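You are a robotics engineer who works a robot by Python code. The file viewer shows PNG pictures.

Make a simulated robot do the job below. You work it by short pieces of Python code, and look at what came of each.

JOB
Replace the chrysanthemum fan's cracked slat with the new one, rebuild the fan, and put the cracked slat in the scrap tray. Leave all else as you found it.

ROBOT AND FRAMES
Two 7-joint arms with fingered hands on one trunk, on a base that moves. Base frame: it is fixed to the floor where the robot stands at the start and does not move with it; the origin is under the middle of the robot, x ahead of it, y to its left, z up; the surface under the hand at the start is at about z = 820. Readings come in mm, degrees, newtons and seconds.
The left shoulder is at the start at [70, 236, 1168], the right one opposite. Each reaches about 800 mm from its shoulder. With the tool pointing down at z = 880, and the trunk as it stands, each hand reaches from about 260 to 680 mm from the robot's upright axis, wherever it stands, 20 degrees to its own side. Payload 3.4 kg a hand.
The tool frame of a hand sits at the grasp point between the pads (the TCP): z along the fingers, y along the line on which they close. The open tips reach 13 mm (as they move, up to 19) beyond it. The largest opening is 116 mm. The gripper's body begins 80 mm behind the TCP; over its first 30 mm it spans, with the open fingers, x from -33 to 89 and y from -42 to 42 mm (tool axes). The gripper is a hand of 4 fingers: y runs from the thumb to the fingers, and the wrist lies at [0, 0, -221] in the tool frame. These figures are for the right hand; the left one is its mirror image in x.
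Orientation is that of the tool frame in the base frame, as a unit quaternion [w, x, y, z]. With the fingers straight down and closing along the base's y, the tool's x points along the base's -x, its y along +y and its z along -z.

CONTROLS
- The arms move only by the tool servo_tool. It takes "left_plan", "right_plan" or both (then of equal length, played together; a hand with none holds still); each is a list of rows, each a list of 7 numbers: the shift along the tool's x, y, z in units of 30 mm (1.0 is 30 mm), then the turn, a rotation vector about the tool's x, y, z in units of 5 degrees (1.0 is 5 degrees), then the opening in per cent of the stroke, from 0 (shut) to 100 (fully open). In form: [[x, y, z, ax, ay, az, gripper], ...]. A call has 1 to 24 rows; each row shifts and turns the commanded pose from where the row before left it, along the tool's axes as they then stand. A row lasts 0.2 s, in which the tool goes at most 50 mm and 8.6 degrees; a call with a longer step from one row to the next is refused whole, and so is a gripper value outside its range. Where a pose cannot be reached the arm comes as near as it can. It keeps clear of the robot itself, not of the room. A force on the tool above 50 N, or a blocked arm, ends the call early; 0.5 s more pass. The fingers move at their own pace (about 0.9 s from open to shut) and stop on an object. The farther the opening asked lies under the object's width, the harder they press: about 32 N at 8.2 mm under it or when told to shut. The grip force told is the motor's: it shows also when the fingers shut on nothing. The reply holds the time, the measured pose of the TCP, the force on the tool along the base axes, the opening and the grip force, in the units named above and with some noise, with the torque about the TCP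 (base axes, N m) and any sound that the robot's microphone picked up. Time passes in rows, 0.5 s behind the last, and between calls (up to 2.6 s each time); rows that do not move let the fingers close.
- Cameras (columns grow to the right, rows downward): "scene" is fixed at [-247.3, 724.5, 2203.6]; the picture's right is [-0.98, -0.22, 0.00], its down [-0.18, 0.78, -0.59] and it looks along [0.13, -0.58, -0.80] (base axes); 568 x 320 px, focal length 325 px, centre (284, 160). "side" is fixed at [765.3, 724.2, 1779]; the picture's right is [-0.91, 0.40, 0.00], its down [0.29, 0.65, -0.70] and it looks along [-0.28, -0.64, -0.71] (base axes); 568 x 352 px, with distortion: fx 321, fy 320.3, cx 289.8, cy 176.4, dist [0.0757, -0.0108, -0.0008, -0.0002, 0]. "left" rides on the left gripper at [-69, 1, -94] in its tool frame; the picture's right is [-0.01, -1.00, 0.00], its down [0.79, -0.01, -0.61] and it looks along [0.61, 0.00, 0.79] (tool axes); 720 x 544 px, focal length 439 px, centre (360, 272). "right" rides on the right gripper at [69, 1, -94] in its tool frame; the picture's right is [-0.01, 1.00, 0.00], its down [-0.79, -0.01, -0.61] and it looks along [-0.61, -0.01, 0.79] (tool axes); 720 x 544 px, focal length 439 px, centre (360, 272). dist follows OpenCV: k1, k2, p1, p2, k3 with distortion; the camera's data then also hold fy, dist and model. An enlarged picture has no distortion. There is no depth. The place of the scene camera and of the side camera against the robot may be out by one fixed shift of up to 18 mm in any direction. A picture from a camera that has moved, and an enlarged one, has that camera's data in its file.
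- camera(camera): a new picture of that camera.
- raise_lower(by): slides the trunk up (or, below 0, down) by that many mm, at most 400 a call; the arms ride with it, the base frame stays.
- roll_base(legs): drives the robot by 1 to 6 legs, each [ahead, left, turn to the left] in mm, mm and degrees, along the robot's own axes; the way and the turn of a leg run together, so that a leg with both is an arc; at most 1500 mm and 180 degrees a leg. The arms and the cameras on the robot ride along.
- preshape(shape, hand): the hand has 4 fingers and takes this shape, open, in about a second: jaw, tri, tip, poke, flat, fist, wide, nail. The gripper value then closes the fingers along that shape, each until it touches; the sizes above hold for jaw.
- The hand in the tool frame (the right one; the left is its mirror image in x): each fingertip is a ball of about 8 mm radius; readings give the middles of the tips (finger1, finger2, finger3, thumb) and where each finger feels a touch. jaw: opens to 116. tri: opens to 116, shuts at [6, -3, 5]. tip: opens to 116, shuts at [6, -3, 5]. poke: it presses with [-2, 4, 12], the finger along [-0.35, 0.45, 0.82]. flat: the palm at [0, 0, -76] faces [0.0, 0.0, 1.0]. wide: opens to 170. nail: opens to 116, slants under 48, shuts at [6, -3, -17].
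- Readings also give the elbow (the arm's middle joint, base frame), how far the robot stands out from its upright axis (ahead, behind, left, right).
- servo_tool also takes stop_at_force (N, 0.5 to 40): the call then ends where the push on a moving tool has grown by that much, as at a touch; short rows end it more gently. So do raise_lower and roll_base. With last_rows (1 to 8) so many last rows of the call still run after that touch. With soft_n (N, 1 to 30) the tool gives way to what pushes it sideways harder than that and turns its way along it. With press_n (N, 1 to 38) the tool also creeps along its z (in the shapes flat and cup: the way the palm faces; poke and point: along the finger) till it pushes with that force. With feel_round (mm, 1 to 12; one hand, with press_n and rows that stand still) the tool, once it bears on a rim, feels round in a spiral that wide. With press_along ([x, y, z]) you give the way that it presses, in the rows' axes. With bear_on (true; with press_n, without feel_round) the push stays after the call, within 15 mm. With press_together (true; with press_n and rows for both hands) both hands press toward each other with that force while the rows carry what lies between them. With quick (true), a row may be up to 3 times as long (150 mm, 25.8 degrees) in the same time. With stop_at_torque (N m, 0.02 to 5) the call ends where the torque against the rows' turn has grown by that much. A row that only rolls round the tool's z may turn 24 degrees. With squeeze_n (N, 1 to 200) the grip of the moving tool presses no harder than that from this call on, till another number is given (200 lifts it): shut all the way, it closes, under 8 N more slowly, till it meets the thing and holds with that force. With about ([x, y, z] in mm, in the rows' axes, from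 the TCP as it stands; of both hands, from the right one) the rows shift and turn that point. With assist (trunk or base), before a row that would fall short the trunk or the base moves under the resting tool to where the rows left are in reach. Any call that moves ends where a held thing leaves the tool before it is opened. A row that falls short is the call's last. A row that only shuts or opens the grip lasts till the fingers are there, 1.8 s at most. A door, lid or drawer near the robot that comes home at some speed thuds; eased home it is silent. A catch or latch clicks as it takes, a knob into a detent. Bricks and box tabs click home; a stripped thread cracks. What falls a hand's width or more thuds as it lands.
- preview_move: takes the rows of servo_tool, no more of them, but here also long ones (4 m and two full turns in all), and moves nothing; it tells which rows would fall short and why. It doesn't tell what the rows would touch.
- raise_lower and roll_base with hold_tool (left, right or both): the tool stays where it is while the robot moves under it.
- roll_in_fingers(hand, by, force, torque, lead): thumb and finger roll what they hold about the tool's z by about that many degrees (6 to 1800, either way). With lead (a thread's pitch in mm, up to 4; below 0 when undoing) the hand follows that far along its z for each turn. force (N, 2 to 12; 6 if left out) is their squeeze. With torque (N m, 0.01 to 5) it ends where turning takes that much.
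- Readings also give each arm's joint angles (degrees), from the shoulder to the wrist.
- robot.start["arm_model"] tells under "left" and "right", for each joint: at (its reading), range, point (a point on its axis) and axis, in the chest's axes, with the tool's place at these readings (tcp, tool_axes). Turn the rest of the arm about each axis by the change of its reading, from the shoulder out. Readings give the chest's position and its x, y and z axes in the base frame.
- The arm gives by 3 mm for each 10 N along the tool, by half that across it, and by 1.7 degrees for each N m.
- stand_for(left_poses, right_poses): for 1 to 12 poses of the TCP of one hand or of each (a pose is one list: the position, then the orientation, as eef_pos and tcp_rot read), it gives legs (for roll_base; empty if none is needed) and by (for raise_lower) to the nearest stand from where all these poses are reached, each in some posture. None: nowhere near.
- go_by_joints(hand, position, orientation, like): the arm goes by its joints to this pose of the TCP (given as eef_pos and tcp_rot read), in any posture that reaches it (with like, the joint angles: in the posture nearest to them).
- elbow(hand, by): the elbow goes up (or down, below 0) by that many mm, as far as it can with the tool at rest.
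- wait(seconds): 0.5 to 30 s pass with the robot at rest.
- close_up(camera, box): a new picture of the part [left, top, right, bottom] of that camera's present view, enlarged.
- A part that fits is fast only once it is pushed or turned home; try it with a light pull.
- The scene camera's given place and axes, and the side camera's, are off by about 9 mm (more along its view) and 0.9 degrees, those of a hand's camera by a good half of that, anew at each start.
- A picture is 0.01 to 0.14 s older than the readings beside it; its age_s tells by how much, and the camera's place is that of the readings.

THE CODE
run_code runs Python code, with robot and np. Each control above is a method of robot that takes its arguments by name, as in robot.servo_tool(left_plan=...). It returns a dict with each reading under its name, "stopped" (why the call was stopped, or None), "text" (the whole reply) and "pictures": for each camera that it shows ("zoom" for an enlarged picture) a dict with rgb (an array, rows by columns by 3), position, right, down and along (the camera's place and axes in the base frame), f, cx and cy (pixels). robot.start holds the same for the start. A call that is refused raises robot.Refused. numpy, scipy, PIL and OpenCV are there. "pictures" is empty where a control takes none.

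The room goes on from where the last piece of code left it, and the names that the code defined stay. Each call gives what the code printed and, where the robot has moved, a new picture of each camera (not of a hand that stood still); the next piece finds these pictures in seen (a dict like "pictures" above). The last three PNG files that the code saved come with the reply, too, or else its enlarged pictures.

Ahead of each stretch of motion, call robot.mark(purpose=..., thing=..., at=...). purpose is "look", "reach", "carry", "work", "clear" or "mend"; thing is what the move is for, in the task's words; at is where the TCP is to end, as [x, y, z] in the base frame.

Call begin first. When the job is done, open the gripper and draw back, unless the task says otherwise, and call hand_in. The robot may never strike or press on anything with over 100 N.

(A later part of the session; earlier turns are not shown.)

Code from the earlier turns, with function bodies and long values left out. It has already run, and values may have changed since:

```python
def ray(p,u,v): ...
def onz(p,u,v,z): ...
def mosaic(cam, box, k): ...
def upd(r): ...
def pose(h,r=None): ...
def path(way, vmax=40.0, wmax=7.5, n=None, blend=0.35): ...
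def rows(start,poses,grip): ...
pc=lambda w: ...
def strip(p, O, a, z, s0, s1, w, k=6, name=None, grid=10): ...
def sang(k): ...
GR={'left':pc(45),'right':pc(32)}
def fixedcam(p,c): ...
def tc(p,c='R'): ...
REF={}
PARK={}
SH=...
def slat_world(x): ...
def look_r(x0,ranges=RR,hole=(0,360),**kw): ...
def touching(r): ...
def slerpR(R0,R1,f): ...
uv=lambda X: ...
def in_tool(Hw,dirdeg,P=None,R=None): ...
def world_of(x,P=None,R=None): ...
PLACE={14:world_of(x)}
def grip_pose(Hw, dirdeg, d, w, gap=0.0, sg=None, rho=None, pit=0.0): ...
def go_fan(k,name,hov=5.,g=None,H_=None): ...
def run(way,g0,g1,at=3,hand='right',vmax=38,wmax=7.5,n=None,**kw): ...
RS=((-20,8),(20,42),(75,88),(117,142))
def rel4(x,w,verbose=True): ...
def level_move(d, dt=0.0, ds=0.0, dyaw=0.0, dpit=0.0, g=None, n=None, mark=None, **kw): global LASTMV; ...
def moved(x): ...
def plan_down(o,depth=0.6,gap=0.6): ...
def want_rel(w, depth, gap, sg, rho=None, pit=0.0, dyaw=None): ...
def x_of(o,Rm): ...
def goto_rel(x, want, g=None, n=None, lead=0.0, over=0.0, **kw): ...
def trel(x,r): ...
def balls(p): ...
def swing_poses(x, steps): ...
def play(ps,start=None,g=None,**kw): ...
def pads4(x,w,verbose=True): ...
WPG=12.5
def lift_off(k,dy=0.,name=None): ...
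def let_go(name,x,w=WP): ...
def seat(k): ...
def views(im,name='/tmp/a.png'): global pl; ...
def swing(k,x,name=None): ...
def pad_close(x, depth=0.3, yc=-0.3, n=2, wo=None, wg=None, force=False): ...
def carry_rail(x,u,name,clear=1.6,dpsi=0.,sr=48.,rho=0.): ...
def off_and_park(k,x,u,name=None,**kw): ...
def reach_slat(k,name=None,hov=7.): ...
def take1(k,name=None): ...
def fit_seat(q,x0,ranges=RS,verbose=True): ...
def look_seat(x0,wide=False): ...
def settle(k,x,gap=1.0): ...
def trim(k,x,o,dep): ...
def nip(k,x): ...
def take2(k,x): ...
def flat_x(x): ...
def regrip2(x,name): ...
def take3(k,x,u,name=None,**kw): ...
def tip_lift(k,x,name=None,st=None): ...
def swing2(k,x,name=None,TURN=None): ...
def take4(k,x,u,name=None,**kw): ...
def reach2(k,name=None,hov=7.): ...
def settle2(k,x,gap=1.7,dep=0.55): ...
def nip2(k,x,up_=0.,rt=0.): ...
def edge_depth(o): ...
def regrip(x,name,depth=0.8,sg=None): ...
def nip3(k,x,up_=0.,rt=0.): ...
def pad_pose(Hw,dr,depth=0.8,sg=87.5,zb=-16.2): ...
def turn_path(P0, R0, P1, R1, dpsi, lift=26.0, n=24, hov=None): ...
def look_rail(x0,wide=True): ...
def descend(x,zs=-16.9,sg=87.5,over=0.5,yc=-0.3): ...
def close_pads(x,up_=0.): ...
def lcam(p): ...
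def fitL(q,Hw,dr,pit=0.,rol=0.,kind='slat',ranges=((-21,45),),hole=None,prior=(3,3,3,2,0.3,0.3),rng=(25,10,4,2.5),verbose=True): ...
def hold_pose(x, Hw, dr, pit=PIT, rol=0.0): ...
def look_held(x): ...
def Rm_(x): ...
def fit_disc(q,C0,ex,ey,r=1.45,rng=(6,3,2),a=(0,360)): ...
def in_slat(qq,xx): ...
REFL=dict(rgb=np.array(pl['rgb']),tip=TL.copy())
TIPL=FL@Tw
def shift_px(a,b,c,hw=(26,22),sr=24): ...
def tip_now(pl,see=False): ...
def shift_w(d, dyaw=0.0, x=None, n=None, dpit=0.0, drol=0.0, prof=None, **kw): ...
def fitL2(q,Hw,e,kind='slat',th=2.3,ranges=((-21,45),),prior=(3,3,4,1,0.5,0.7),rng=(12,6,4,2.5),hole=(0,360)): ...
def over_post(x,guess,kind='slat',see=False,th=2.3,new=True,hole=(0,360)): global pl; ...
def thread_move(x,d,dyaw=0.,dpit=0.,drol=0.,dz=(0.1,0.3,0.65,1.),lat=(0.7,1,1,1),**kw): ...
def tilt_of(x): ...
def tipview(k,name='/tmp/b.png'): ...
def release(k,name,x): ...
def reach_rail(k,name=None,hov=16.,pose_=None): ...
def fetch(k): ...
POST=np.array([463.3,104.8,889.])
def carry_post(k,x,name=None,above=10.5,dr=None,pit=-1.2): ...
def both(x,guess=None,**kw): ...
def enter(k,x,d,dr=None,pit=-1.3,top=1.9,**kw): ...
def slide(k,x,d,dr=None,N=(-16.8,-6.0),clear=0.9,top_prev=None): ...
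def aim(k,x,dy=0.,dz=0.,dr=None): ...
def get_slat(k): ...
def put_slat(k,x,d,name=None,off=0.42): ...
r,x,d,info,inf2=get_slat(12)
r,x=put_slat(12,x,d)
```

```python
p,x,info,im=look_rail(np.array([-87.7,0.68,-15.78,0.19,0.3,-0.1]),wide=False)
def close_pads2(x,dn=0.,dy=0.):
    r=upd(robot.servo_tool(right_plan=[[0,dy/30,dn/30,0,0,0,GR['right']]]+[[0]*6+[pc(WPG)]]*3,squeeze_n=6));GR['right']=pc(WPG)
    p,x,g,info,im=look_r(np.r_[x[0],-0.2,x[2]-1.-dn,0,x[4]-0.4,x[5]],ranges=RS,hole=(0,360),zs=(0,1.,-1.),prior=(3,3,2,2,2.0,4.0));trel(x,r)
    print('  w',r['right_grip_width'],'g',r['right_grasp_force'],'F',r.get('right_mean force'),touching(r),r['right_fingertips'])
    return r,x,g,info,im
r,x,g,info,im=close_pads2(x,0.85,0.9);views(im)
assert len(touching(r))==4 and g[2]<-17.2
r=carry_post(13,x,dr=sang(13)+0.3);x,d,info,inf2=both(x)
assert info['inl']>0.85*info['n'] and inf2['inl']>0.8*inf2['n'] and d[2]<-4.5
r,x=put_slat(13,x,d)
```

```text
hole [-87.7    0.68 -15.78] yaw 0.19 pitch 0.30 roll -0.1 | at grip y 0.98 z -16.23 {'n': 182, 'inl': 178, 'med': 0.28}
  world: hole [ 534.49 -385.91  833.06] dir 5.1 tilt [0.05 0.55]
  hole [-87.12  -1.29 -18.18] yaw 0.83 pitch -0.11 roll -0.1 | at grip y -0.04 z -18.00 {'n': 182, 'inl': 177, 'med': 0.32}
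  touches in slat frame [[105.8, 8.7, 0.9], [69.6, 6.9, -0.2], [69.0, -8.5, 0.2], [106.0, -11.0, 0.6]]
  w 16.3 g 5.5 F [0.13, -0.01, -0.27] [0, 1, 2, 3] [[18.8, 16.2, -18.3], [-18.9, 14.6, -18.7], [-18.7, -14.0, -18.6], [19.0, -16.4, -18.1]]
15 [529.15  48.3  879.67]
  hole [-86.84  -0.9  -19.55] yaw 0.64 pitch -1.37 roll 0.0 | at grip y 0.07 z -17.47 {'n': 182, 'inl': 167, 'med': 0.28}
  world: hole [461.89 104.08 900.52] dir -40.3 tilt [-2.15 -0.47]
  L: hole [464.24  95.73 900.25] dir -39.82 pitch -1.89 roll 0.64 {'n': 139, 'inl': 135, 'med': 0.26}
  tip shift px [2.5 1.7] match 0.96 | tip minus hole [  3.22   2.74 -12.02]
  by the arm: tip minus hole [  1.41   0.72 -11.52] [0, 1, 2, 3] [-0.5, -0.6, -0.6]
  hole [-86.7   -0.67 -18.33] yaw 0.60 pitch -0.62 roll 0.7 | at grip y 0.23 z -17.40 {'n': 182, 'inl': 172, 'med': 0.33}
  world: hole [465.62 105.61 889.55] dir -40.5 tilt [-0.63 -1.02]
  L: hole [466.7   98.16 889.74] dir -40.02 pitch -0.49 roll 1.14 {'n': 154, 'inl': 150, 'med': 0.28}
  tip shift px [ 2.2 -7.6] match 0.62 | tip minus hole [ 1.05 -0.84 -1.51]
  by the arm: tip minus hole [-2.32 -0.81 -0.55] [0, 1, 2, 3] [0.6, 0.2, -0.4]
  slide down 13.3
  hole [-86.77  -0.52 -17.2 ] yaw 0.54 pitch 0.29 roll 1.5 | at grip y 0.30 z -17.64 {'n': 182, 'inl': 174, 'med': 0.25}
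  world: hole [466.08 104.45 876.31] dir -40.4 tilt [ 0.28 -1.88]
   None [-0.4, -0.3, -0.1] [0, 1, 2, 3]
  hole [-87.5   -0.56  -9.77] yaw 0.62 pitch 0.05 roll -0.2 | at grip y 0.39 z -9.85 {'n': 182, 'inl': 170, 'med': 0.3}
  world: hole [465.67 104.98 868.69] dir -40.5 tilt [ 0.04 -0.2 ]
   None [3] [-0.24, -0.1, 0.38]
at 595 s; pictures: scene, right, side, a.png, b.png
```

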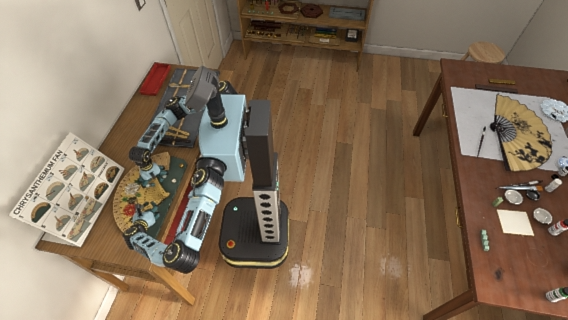

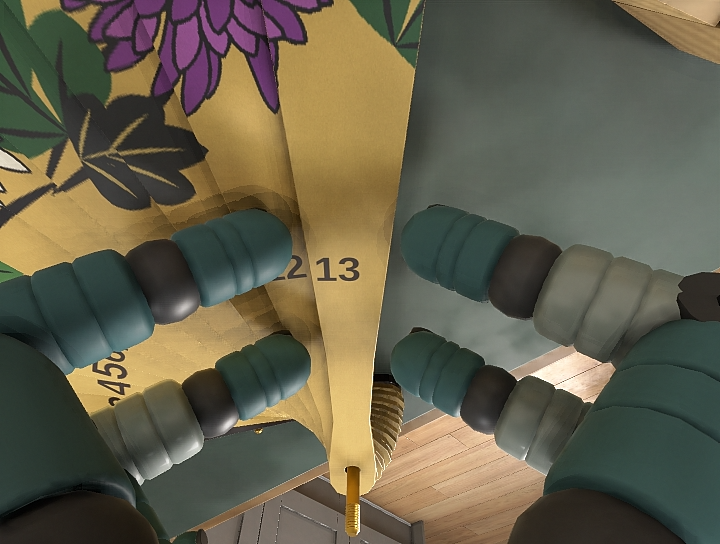

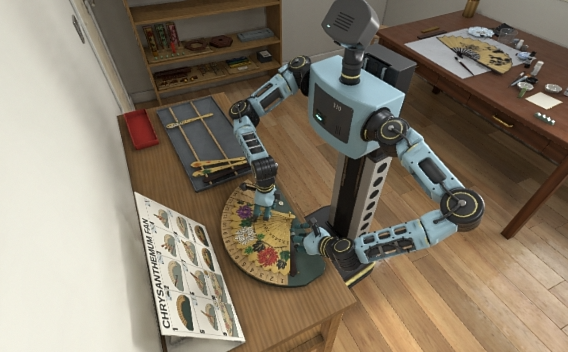

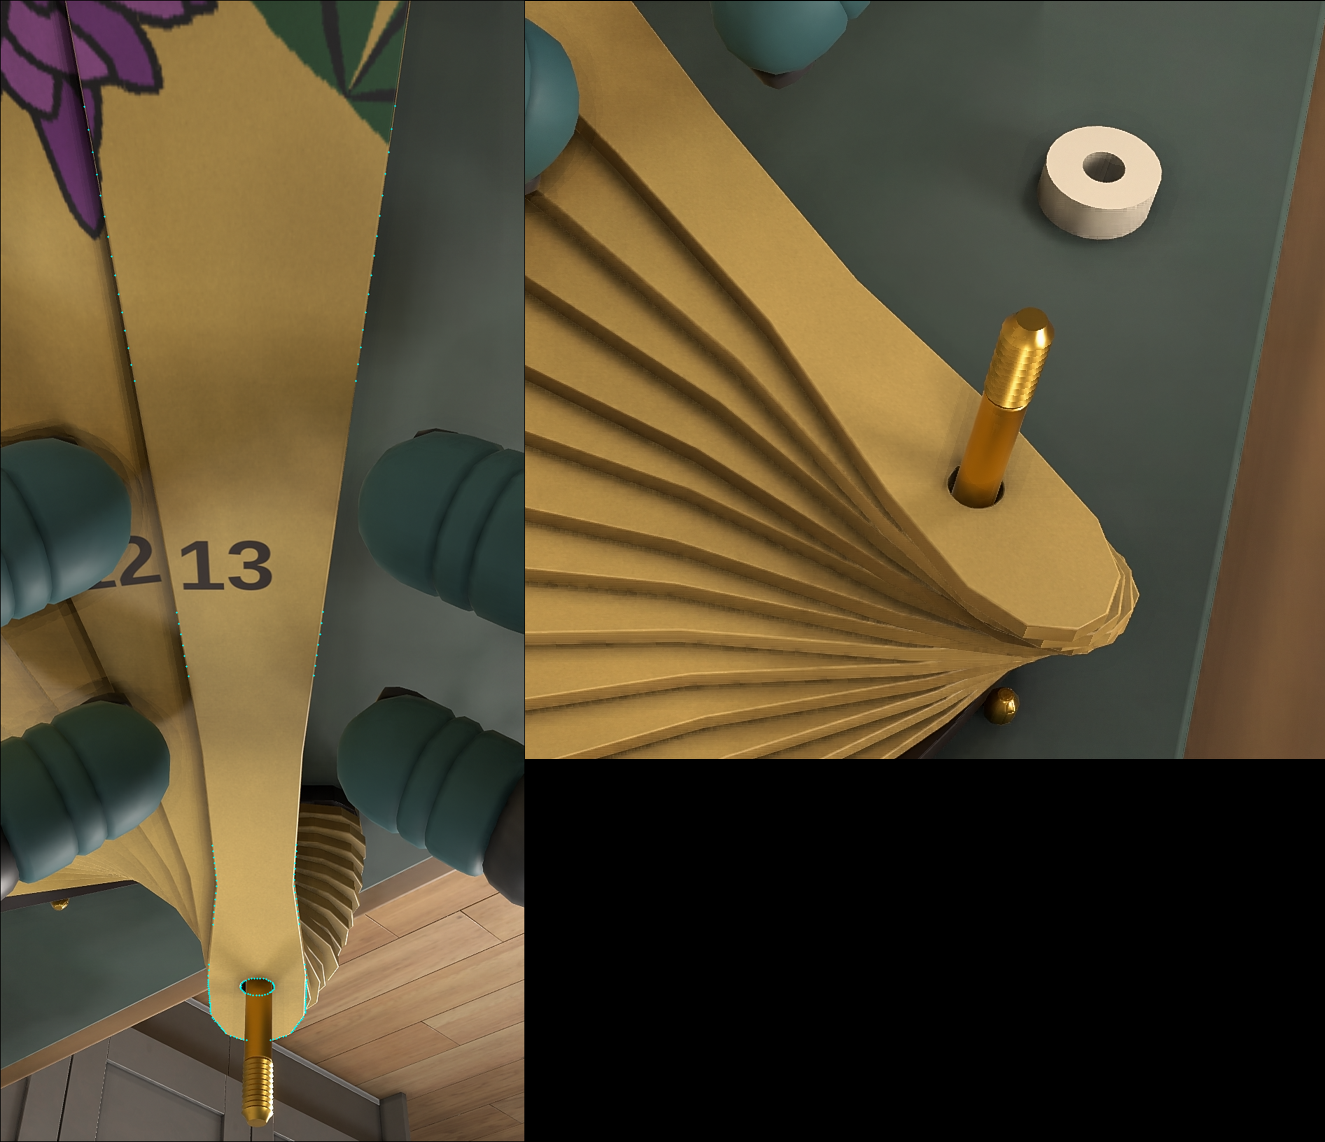

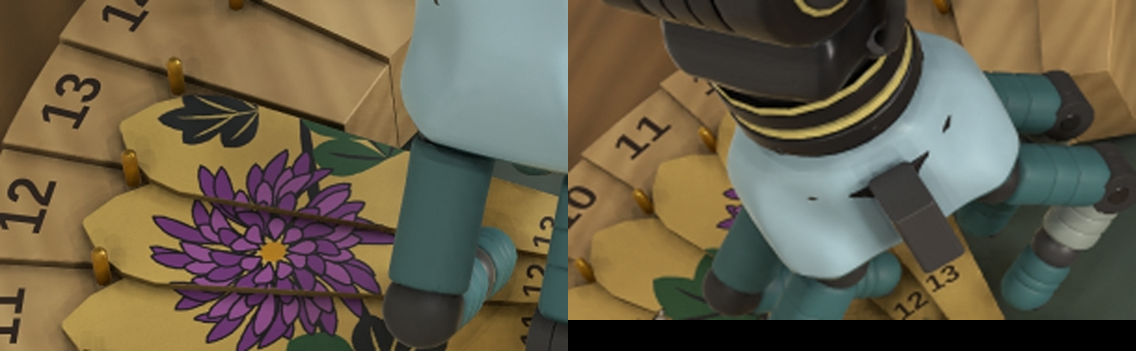

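```python
S2=fixedcam(mosaic('side',[175,145,265,195],6),'S')
im=strip(S2,np.array([525.3,-262.7,836.5]),-3.0,836.5,-40,230,80,k=5);im.save('/tmp/a.png')
print(PARK); print(SH['guard'])
print({k:v for k,v in REF.items()} if len(str(REF))<1500 else list(REF.keys()))
```

```text
{16: {'pose': (array([ 588. , -225.7,  829.2]), array([[ 1.  ,  0.09,  0.  ],
       [ 0.09, -1.  ,  0.  ],
       [ 0.  , -0.  , -1.  ]])), 'p': {'position': array([ 656.1, -219.6,  923.5]), 'right': array([ 0.08, -1.  , -0.  ]), 'down': array([-0.79, -0.06,  0.6 ]), 'along': array([-0.6 , -0.05, -0.8 ]), 'f': 1315.7, 'cx': np.float64(390.0), 'cy': np.float64(816.0), 'age_s': 0.026, 'rgb': array([[[  0,   0,   0],
        [  0,   0,   0],
        [  0,   0,   0],
        ...,
        [  0,   0,   0],
        [  0,   0,   0],
        [  0,   0,   0]],

       [[  0,   0,   0],
        [104, 105, 104],
        [105, 106, 105],
        ...,
        [103, 105, 104],
        [105, 106, 104],
        [  0,   0,   0]],

       [[  0,   0,   0],
        [102, 104, 103],
        [104, 105, 104],
        ...,
        [107, 109, 107],
        [106, 108, 106],
        [  0,   0,   0]],

       ...,

       [[  0,   0,   0],
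        [ 25,  23,  20],
        [ 26,  23,  20],
        ...,
        [ 86,  63,  42],
        [ 85,  62,  41],
        [  0,   0,   0]],

       [[  0,   0,   0],
        [ 25,  22,  20],
        [ 26,  24,  21],
        ...,
        [ 86,  63,  41],
        [ 86,  63,  42],
        [  0,   0,   0]],

       [[  0,   0,   0],
        [  0,   0,   0],
        [  0,   0,   0],
        ...,
        [  0,   0,   0],
        [  0,   0,   0],
        [  0,   0,   0]]], shape=(1632, 750, 3), dtype=uint8)}, 'x': array([1.09, 0.45, 6.86, 0.05])}, 15: {'hole': array([ 522. , -281.7,  834.3]), 'dir': -14.0}}
{'V': array([[-20.3 ,   1.6 ],
       [-17.62,   5.91],
       [-10.22,   8.66],
       [  3.2 ,   8.64],
       [ 31.7 ,   6.95],
       [ 61.7 ,   7.  ],
       [195.  ,  13.8 ]]), 'rh': 3.1, 'th': 4.0}
[16, 15, 14]
at 595 s; pictures: a.png
```

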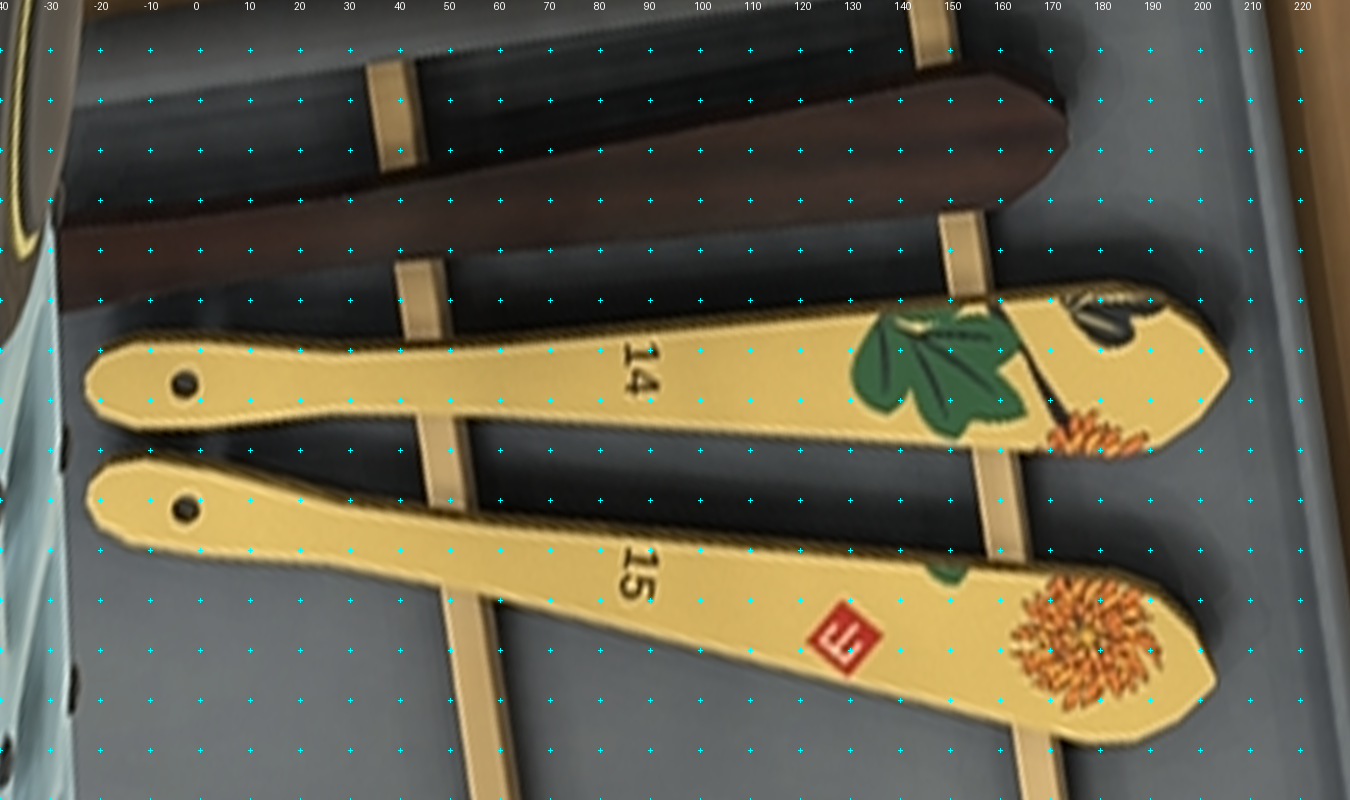

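```python
LASTS=[np.array([2.5,1.7])]
def tip_now(pl,see=False):
    q=lcam(pl)
    if see: s,c=shift_px(REFL['rgb'],pl['rgb'],REFL['u']+[0,8],(24,20))
    else: s,c=shift_px(REFL['rgb'],pl['rgb'],REFL['ring']+[0,6],(28,18))
    if c>0.84: LASTS[0]=s
    else: s=LASTS[0]
    return onz(q,*(REFL['u']+s),TIPL[2]),s,c
P,R=pose('right');Pn,Rn=pad_pose(*PLACE[14]);d=Pn[:2]-P[:2];L=np.linalg.norm(d);d/=L
way=[(P+[0,0,16],R),(np.r_[P[:2]+40*d,888],slerpR(R,Rn,0.12)),(np.r_[P[:2]+215*d,888],slerpR(R,Rn,0.8)),(np.r_[Pn[:2]-25*d,Pn[2]+42],slerpR(R,Rn,0.99)),(Pn+[0,0,21],Rn)]
robot.mark(purpose='reach',thing='slat 14',at=Pn.tolist())
w=[pose('right')]+way;ps=path(w,40,7.5)+[(Pn+[0,0,18],Rn)];gs=np.array([GR['right']]*3+[pc(21)]*(len(ps)-3))
r=upd(robot.servo_tool(right_plan=rows(w[0],ps,gs)));GR['right']=pc(21);print(r['stopped'],r['right_grip_width'])
p,x,info,im=look_rail(in_tool(*PLACE[14]));views(im)
assert info['inl']>0.85*info['n']
want=(np.array([-87.5,-0.8,-10.6]),np.eye(3));r=goto_rel(x,want,n=4,over=0.2)
p,x,info,im=look_rail(x_of(*want),wide=False);o=pads4(x,21);print('  ',r['stopped'],touching(r),r['right_wrist_force'],r['right_eef_pos']);views(im)
```

```text
None 21.0
  hole [-89.6   -0.58  -1.07] yaw -0.51 pitch 0.39 roll -0.7 | at grip y -1.38 z -1.68 {'n': 182, 'inl': 176, 'med': 0.31}
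  world: hole [ 518.29 -259.63  832.94] dir -2.8 tilt [0.16 0.48]
  move: down 9.11 side [-2.09 -0.54  0.02] turn [-0.71  0.39 -0.51]
  hole [-86.16  -0.51 -10.37] yaw 0.38 pitch -0.30 roll -0.0 | at grip y 0.07 z -9.91 {'n': 182, 'inl': 176, 'med': 0.32}
  world: hole [ 519.57 -260.45  833.32] dir -2.8 tilt [0.06 0.69]
  inner: left gap 4.01 depth -6.19 | right gap 3.02 depth -6.18   outer: left gap 1.42 depth -6.39 | right gap -0.08 depth -6.38
   None [2] [0.3, -0.6, 0.5] [605.7, -264.7, 823.5]
at 599 s; pictures: scene, right, side, a.png
```

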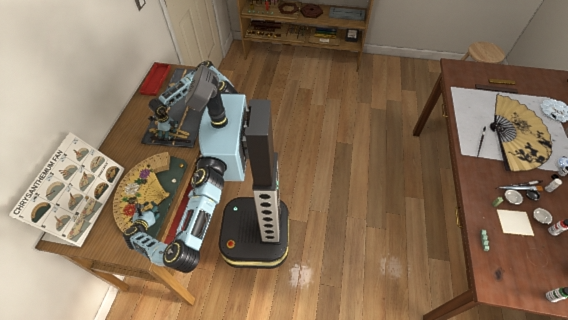

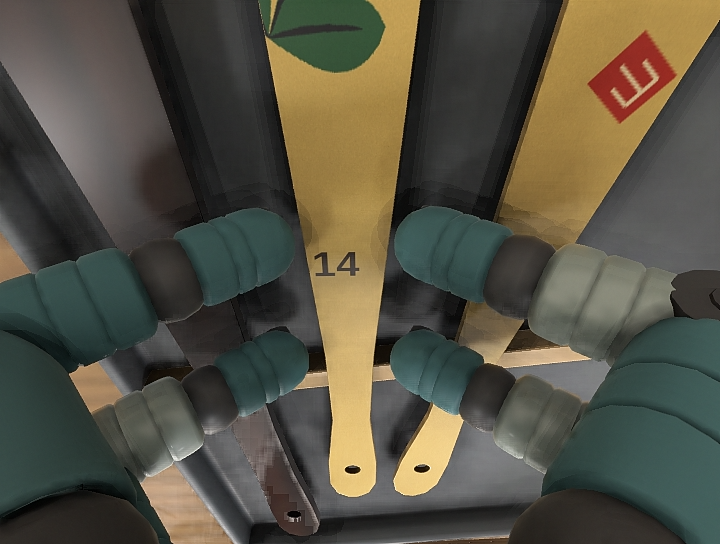

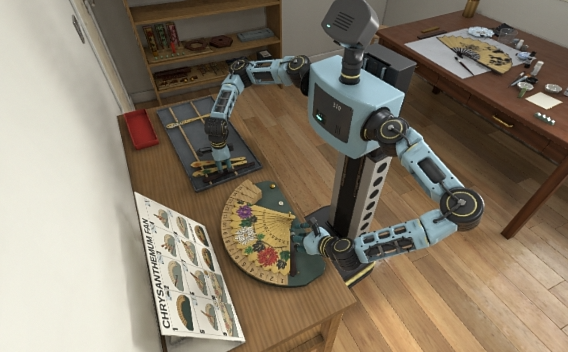

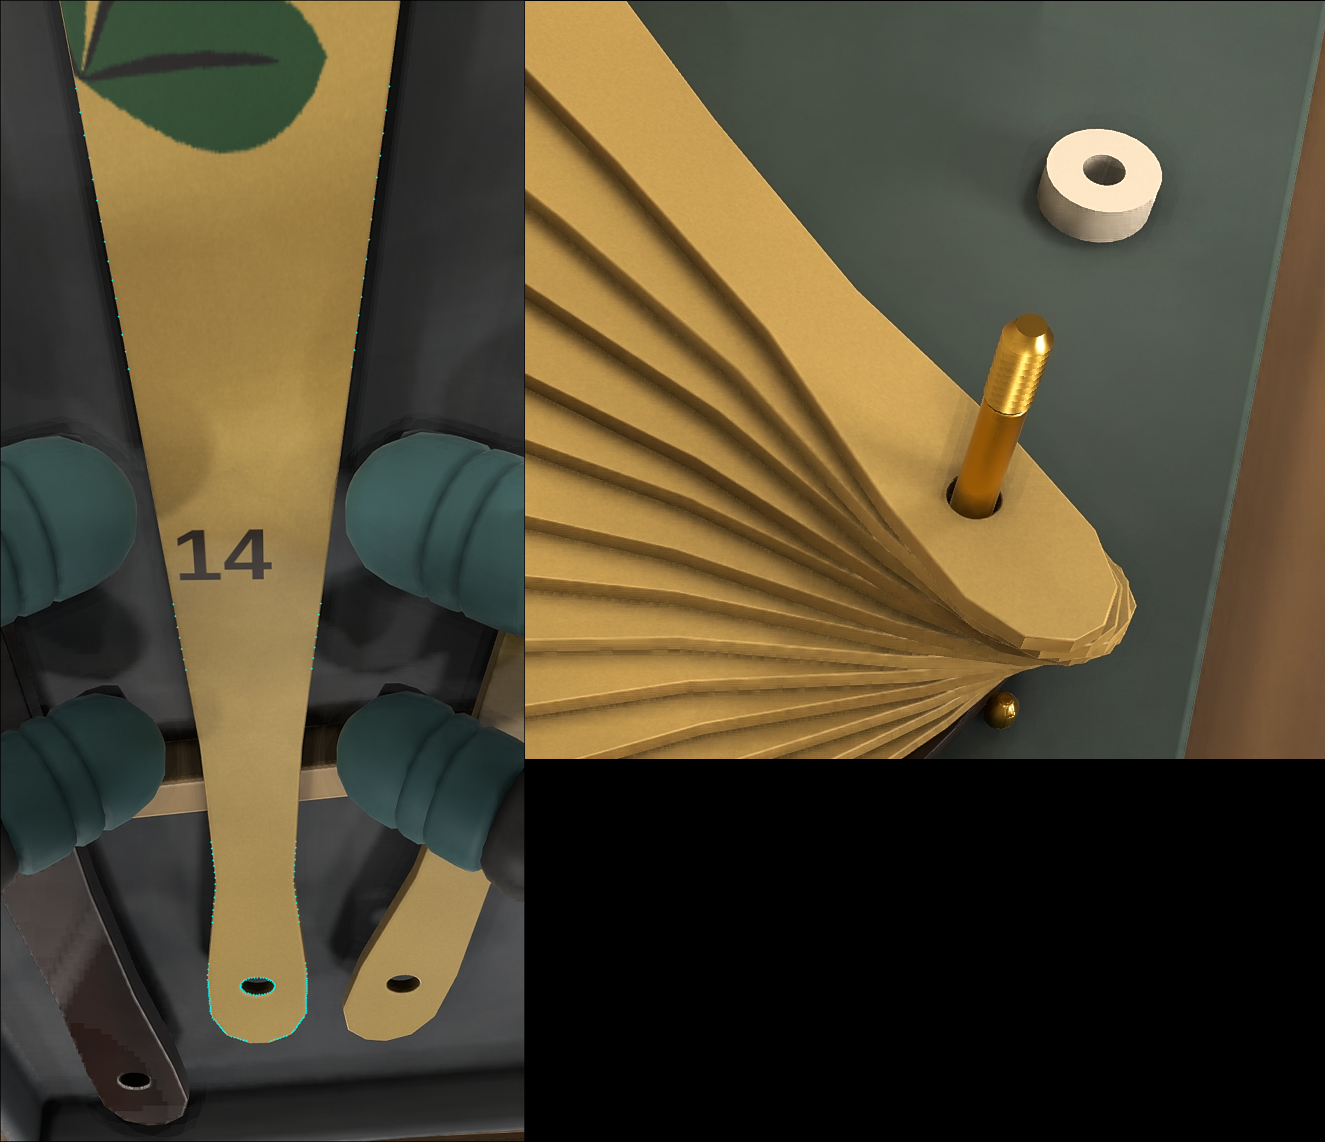

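```python
pr=tc(mosaic('right',[0,0,720,544],2));P,R=pose('right')
def pix_world(pr,u,v,z):
    P,R=pose('right');o,d=ray(pr,u,v);o=P+R@o;d=R@d;return o+d*(z-o[2])/d[2]
k_=pr['f']/439.;cv=lambda u,v:(pr['cx']+(u-360)*k_,pr['cy']+(v-272)*k_)
GH=pix_world(pr,*cv(294,516),835.);print('guard hole',GH,uv(GH),'15 hole',pix_world(pr,*cv(421,468),833.3))
robot.mark(purpose='work',thing='slat 14: make room beside it',at=(P+R@[0,11,1.3]).tolist())
r=play([(np.array([0,a,z_]),np.eye(3)) for a,z_ in ((2.2,1.3),(5.2,1.3),(8.6,1.3),(11.,1.3))],g=[pc(21),pc(26.5),pc(26.5),pc(26.5)])
p,x,g,info,im=look_r(x+[0,-4,-1.3,0,0,0],ranges=RS,hole=(0,360),ys=(0,-2,2,-4,4,6),zs=(0,1.5),prior=(4,5,3,5,1.0,2.0));slat_world(x);pads4(x,26.5);print(r['stopped'],touching(r),r['right_wrist_force'],r['right_grip_width']);views(im)
```

```text
guard hole [ 488.69 -234.44  835.  ] [ 27.45 -79.1 ] 15 hole [ 518.76 -285.62  833.3 ]
  hole [-85.89  -4.08 -11.41] yaw -0.53 pitch -0.30 roll 0.1 | at grip y -4.88 z -10.96 {'n': 181, 'inl': 175, 'med': 0.31}
  world: hole [ 520.19 -268.11  834.63] dir -1.9 tilt [0.05 0.46]
  inner: left gap 2.14 depth -5.10 | right gap 10.45 depth -5.19   outer: left gap -1.07 depth -5.30 | right gap 7.95 depth -5.38
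None [] [-0.8, 0.6, 0.6] 26.6
at 601 s; pictures: scene, right, side, a.png
```

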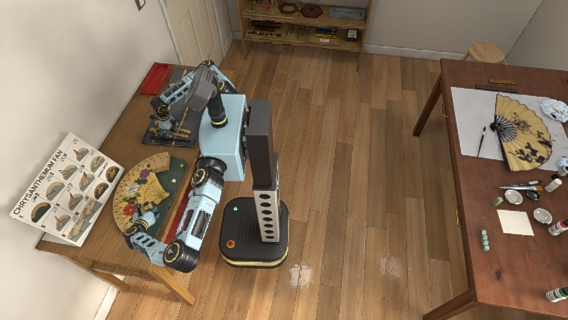

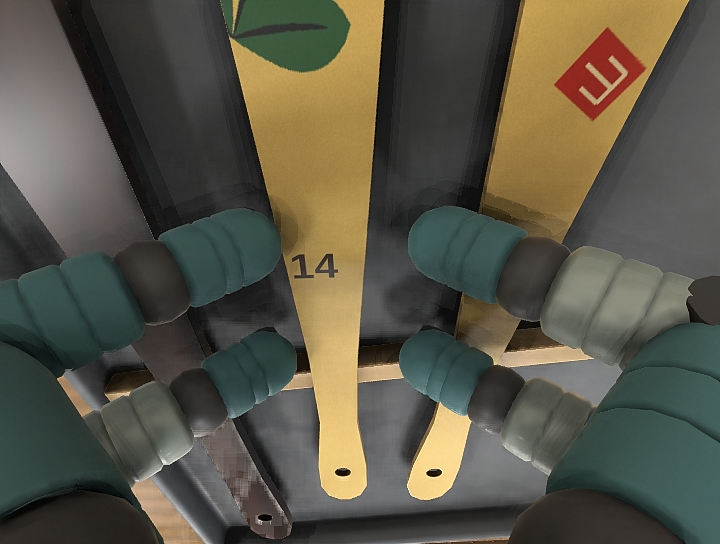

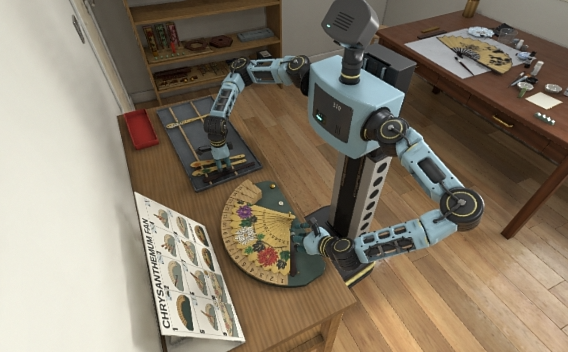

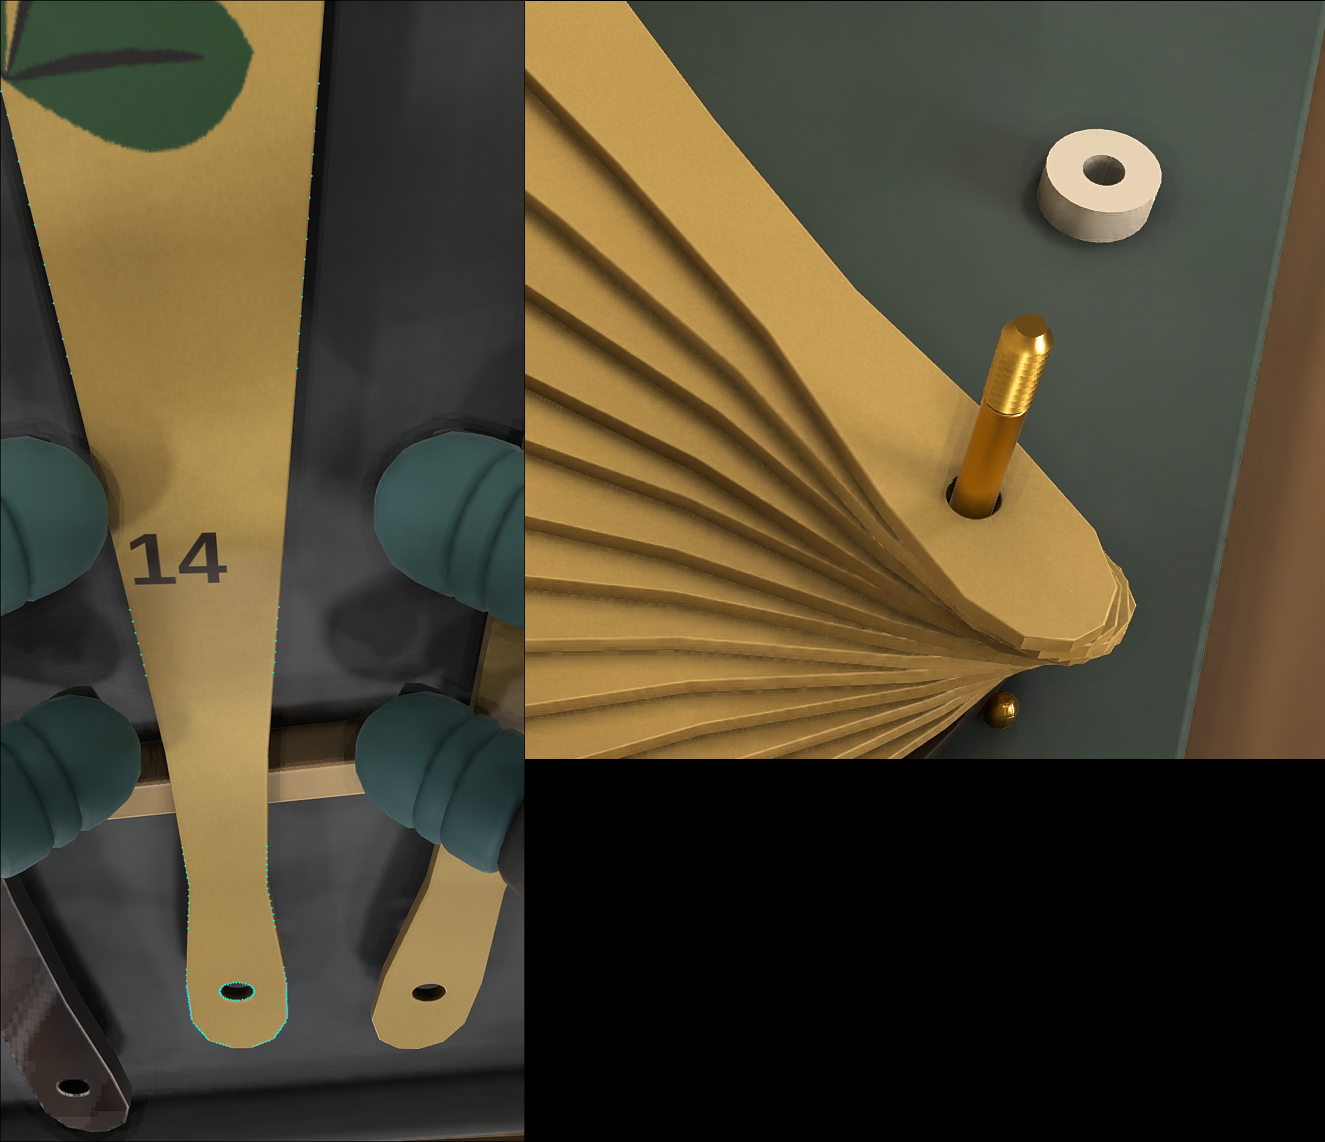

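```python
pr=tc(mosaic('right',[0,0,720,544],2));qs=in_slat(pr,x)
im=strip(qs,np.zeros(3),0.,0.,-40,150,60,k=6);im.save('/tmp/a.png')
p15,x15,g15,i15,im15=look_r(np.array([-85.8,29.,-11.4,7.,-0.3,0.]),ranges=((-20,8),(20,30)),hole=(0,360),ys=(0,-2,2),prior=(4,4,1,5,0.2,0.3));print(world_of(x15))
```

```text
hole [-88.35  29.71 -10.76] yaw 5.87 pitch -1.12 roll 0.2 | at grip y 38.74 z -9.03 {'n': 122, 'inl': 122, 'med': 0.14}
(array([ 516.32, -301.77,  834.3 ]), np.float64(-8.28029476625722))
at 601 s; pictures: a.png
```

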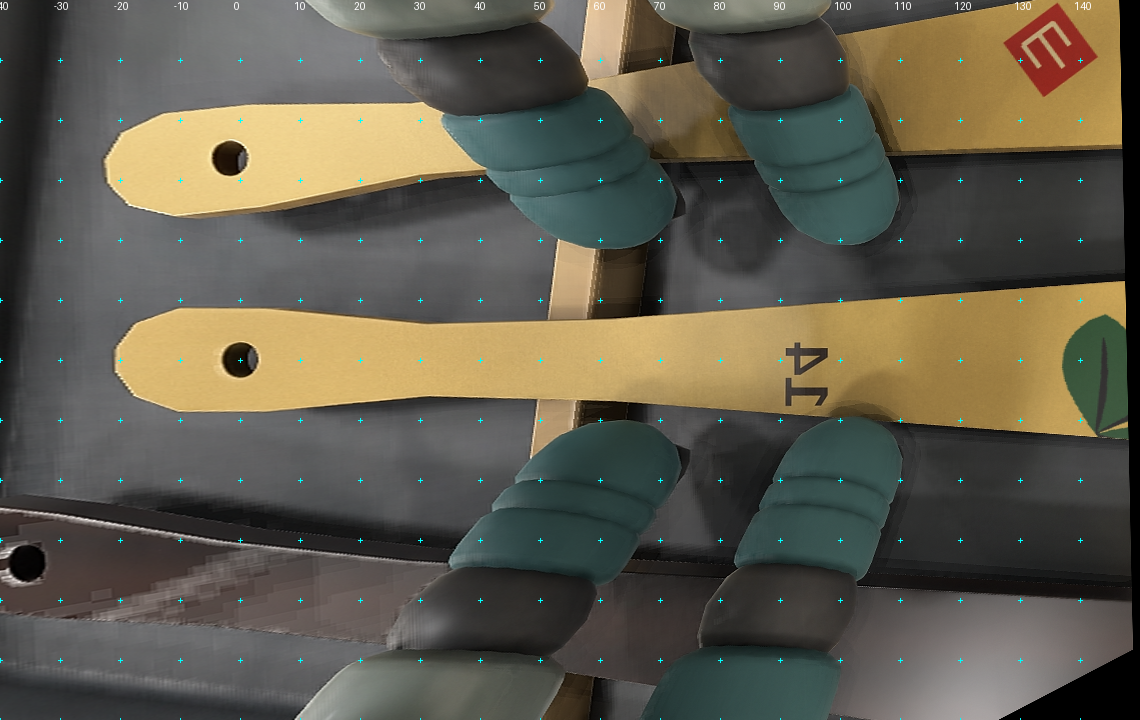

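```python
PLACE[15]=(np.array([517.5,-301.5,833.5]),-8.3)
P,R=pose('right');robot.mark(purpose='reach',thing='slat 14',at=(P+R@[3,-5,6]).tolist())
GR['right']=pc(22.5);want=(np.array([-89.5,-0.4,-16.9]),np.eye(3))
Rt=Rm_(x);Pt=x[:3]-Rt@want[0];dn=Rt[:,2];dd=Pt@dn;side=Pt-dd*dn;print(side,dd)
r=play([(side*a+dn*(dd+0.3)*b,slerpR(np.eye(3),Rt,a)) for a,b in ((0.65,0.05),(1,0.3),(1,0.68),(1,0.92),(1,1))])
p,x,info,im=look_rail(x_of(*want),wide=False);o=pads4(x,22.5);print('  ',r['stopped'],touching(r),r['right_wrist_force'],r['right_eef_pos'],r['right_grip_width']);views(im)
if info['inl']>0.85*info['n'] and o[:,[1,3]].min()>0.1 and o[:,[1,3]].max()<2.6 and o[1,[0,2]].min()>-0.5:
    r,x,g,info,im=close_pads(x,0.3 if touching(r) else 0.);views(im)
```

```text
[ 3.55 -4.53  0.01] 5.944900237453956
  hole [-89.25   0.03 -16.63] yaw -0.14 pitch 0.18 roll 0.1 | at grip y -0.19 z -16.91 {'n': 182, 'inl': 176, 'med': 0.31}
  world: hole [ 519.44 -266.9   833.89] dir -1.8 tilt [0.07 0.59]
  inner: left gap 4.44 depth 0.68 | right gap 3.63 depth 0.62   outer: left gap 1.50 depth 0.80 | right gap 0.87 depth 0.74
   None [2] [0.2, 0.2, 2.2] [608.6, -270.1, 817.1] 22.9
  hole [-88.78  -0.54 -17.82] yaw 0.27 pitch -0.05 roll -0.3 | at grip y -0.12 z -17.74 {'n': 182, 'inl': 176, 'med': 0.35}
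  touches in slat frame [[107.8, 9.5, 0.8], [70.4, 8.2, -0.4], [70.8, -8.7, -0.2], [107.4, -10.9, 0.4]]
  w 16.7 g 5.9 F [-0.48, -0.04, 0.03] [0, 1, 2, 3] [[18.4, 16.4, -17.7], [-19.4, 13.6, -19.5], [-18.5, -13.9, -19.2], [19.0, -15.9, -18.7]]
at 604 s; pictures: scene, right, side, a.png
```

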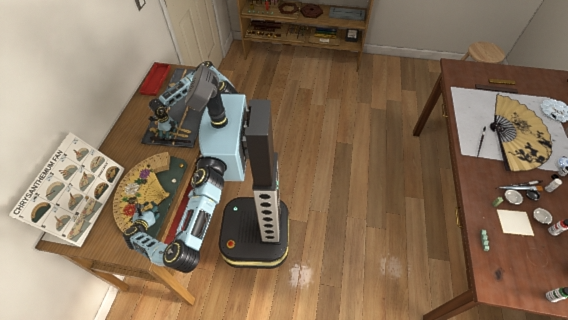

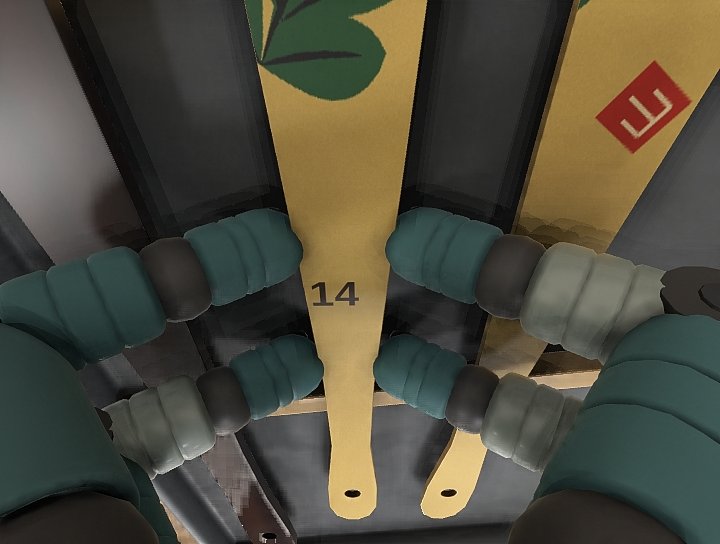

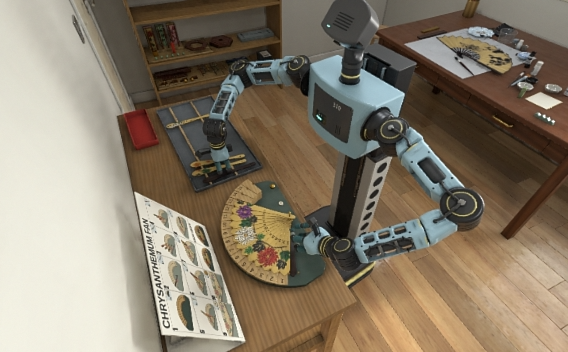

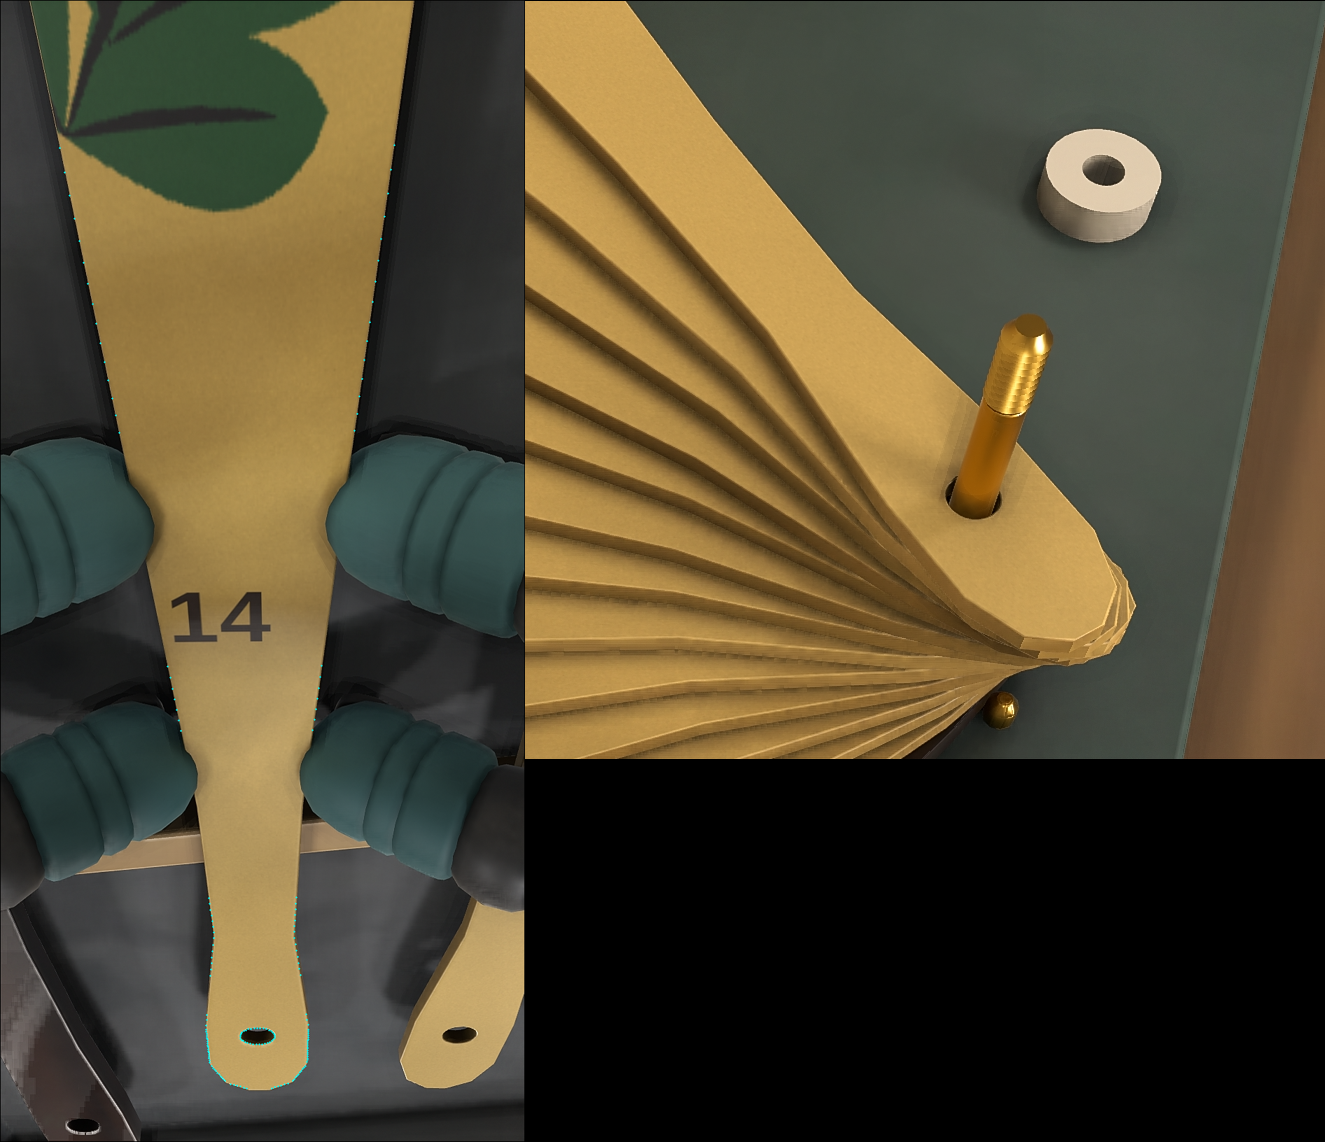

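```python
POST=np.array([464.3,105.2,889.])
r=carry_post(14,x,dr=sang(14)+0.3,above=10.);x,d,info,inf2=both(x)
assert info['inl']>0.85*info['n'] and inf2['inl']>0.8*inf2['n'] and d[2]<-4.5
r,x=put_slat(14,x,d)
```

```text
13 [522.13  38.33 879.4 ]
  hole [-88.08   0.75 -18.69] yaw -0.42 pitch -0.81 roll 0.6 | at grip y 0.10 z -17.44 {'n': 182, 'inl': 166, 'med': 0.3}
  world: hole [465.72 102.56 899.61] dir -48.6 tilt [-2.07 -1.12]
  L: hole [467.6   95.43 899.71] dir -48.25 pitch -1.74 roll 1.54 {'n': 135, 'inl': 124, 'med': 0.24}
  tip shift px [1.7 1.2] match 0.94 | tip minus hole [ -0.05   3.   -11.48]
  by the arm: tip minus hole [ -1.42   2.64 -10.61] [0, 1, 2, 3] [0.4, 0.6, 0.0]
  hole [-88.44   0.82 -18.54] yaw -0.48 pitch -0.64 roll 0.9 | at grip y 0.08 z -17.55 {'n': 182, 'inl': 171, 'med': 0.34}
  world: hole [463.06 105.22 890.6 ] dir -49.1 tilt [-1.14 -1.39]
  L: hole [466.26  98.65 890.05] dir -48.73 pitch -1.00 roll 1.43 {'n': 153, 'inl': 144, 'med': 0.29}
  tip shift px [1.7 1.2] match 0.64 | tip minus hole [ 1.29 -0.21 -1.82]
  by the arm: tip minus hole [ 1.24 -0.02 -1.6 ] [0, 1, 2, 3] [0.2, -0.1, 0.2]
  slide down 10.1
  hole [-88.49   0.59 -19.84] yaw -0.39 pitch -1.32 roll -0.1 | at grip y -0.01 z -17.80 {'n': 182, 'inl': 168, 'med': 0.28}
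  world: hole [466.1  106.09 883.09] dir -49.1 tilt [-1.81 -0.43]
   None [-0.2, 0.1, -0.2] [0, 1, 2, 3]
  hole [-88.85   1.46  -6.75] yaw -0.47 pitch 0.82 roll -0.3 | at grip y 0.72 z -8.03 {'n': 181, 'inl': 174, 'med': 0.23}
  world: hole [465.22 105.87 869.61] dir -49.1 tilt [ 0.33 -0.25]
   None [] [-0.04, 0.21, 0.23]
at 612 s; pictures: scene, right, side, a.png, b.png
```

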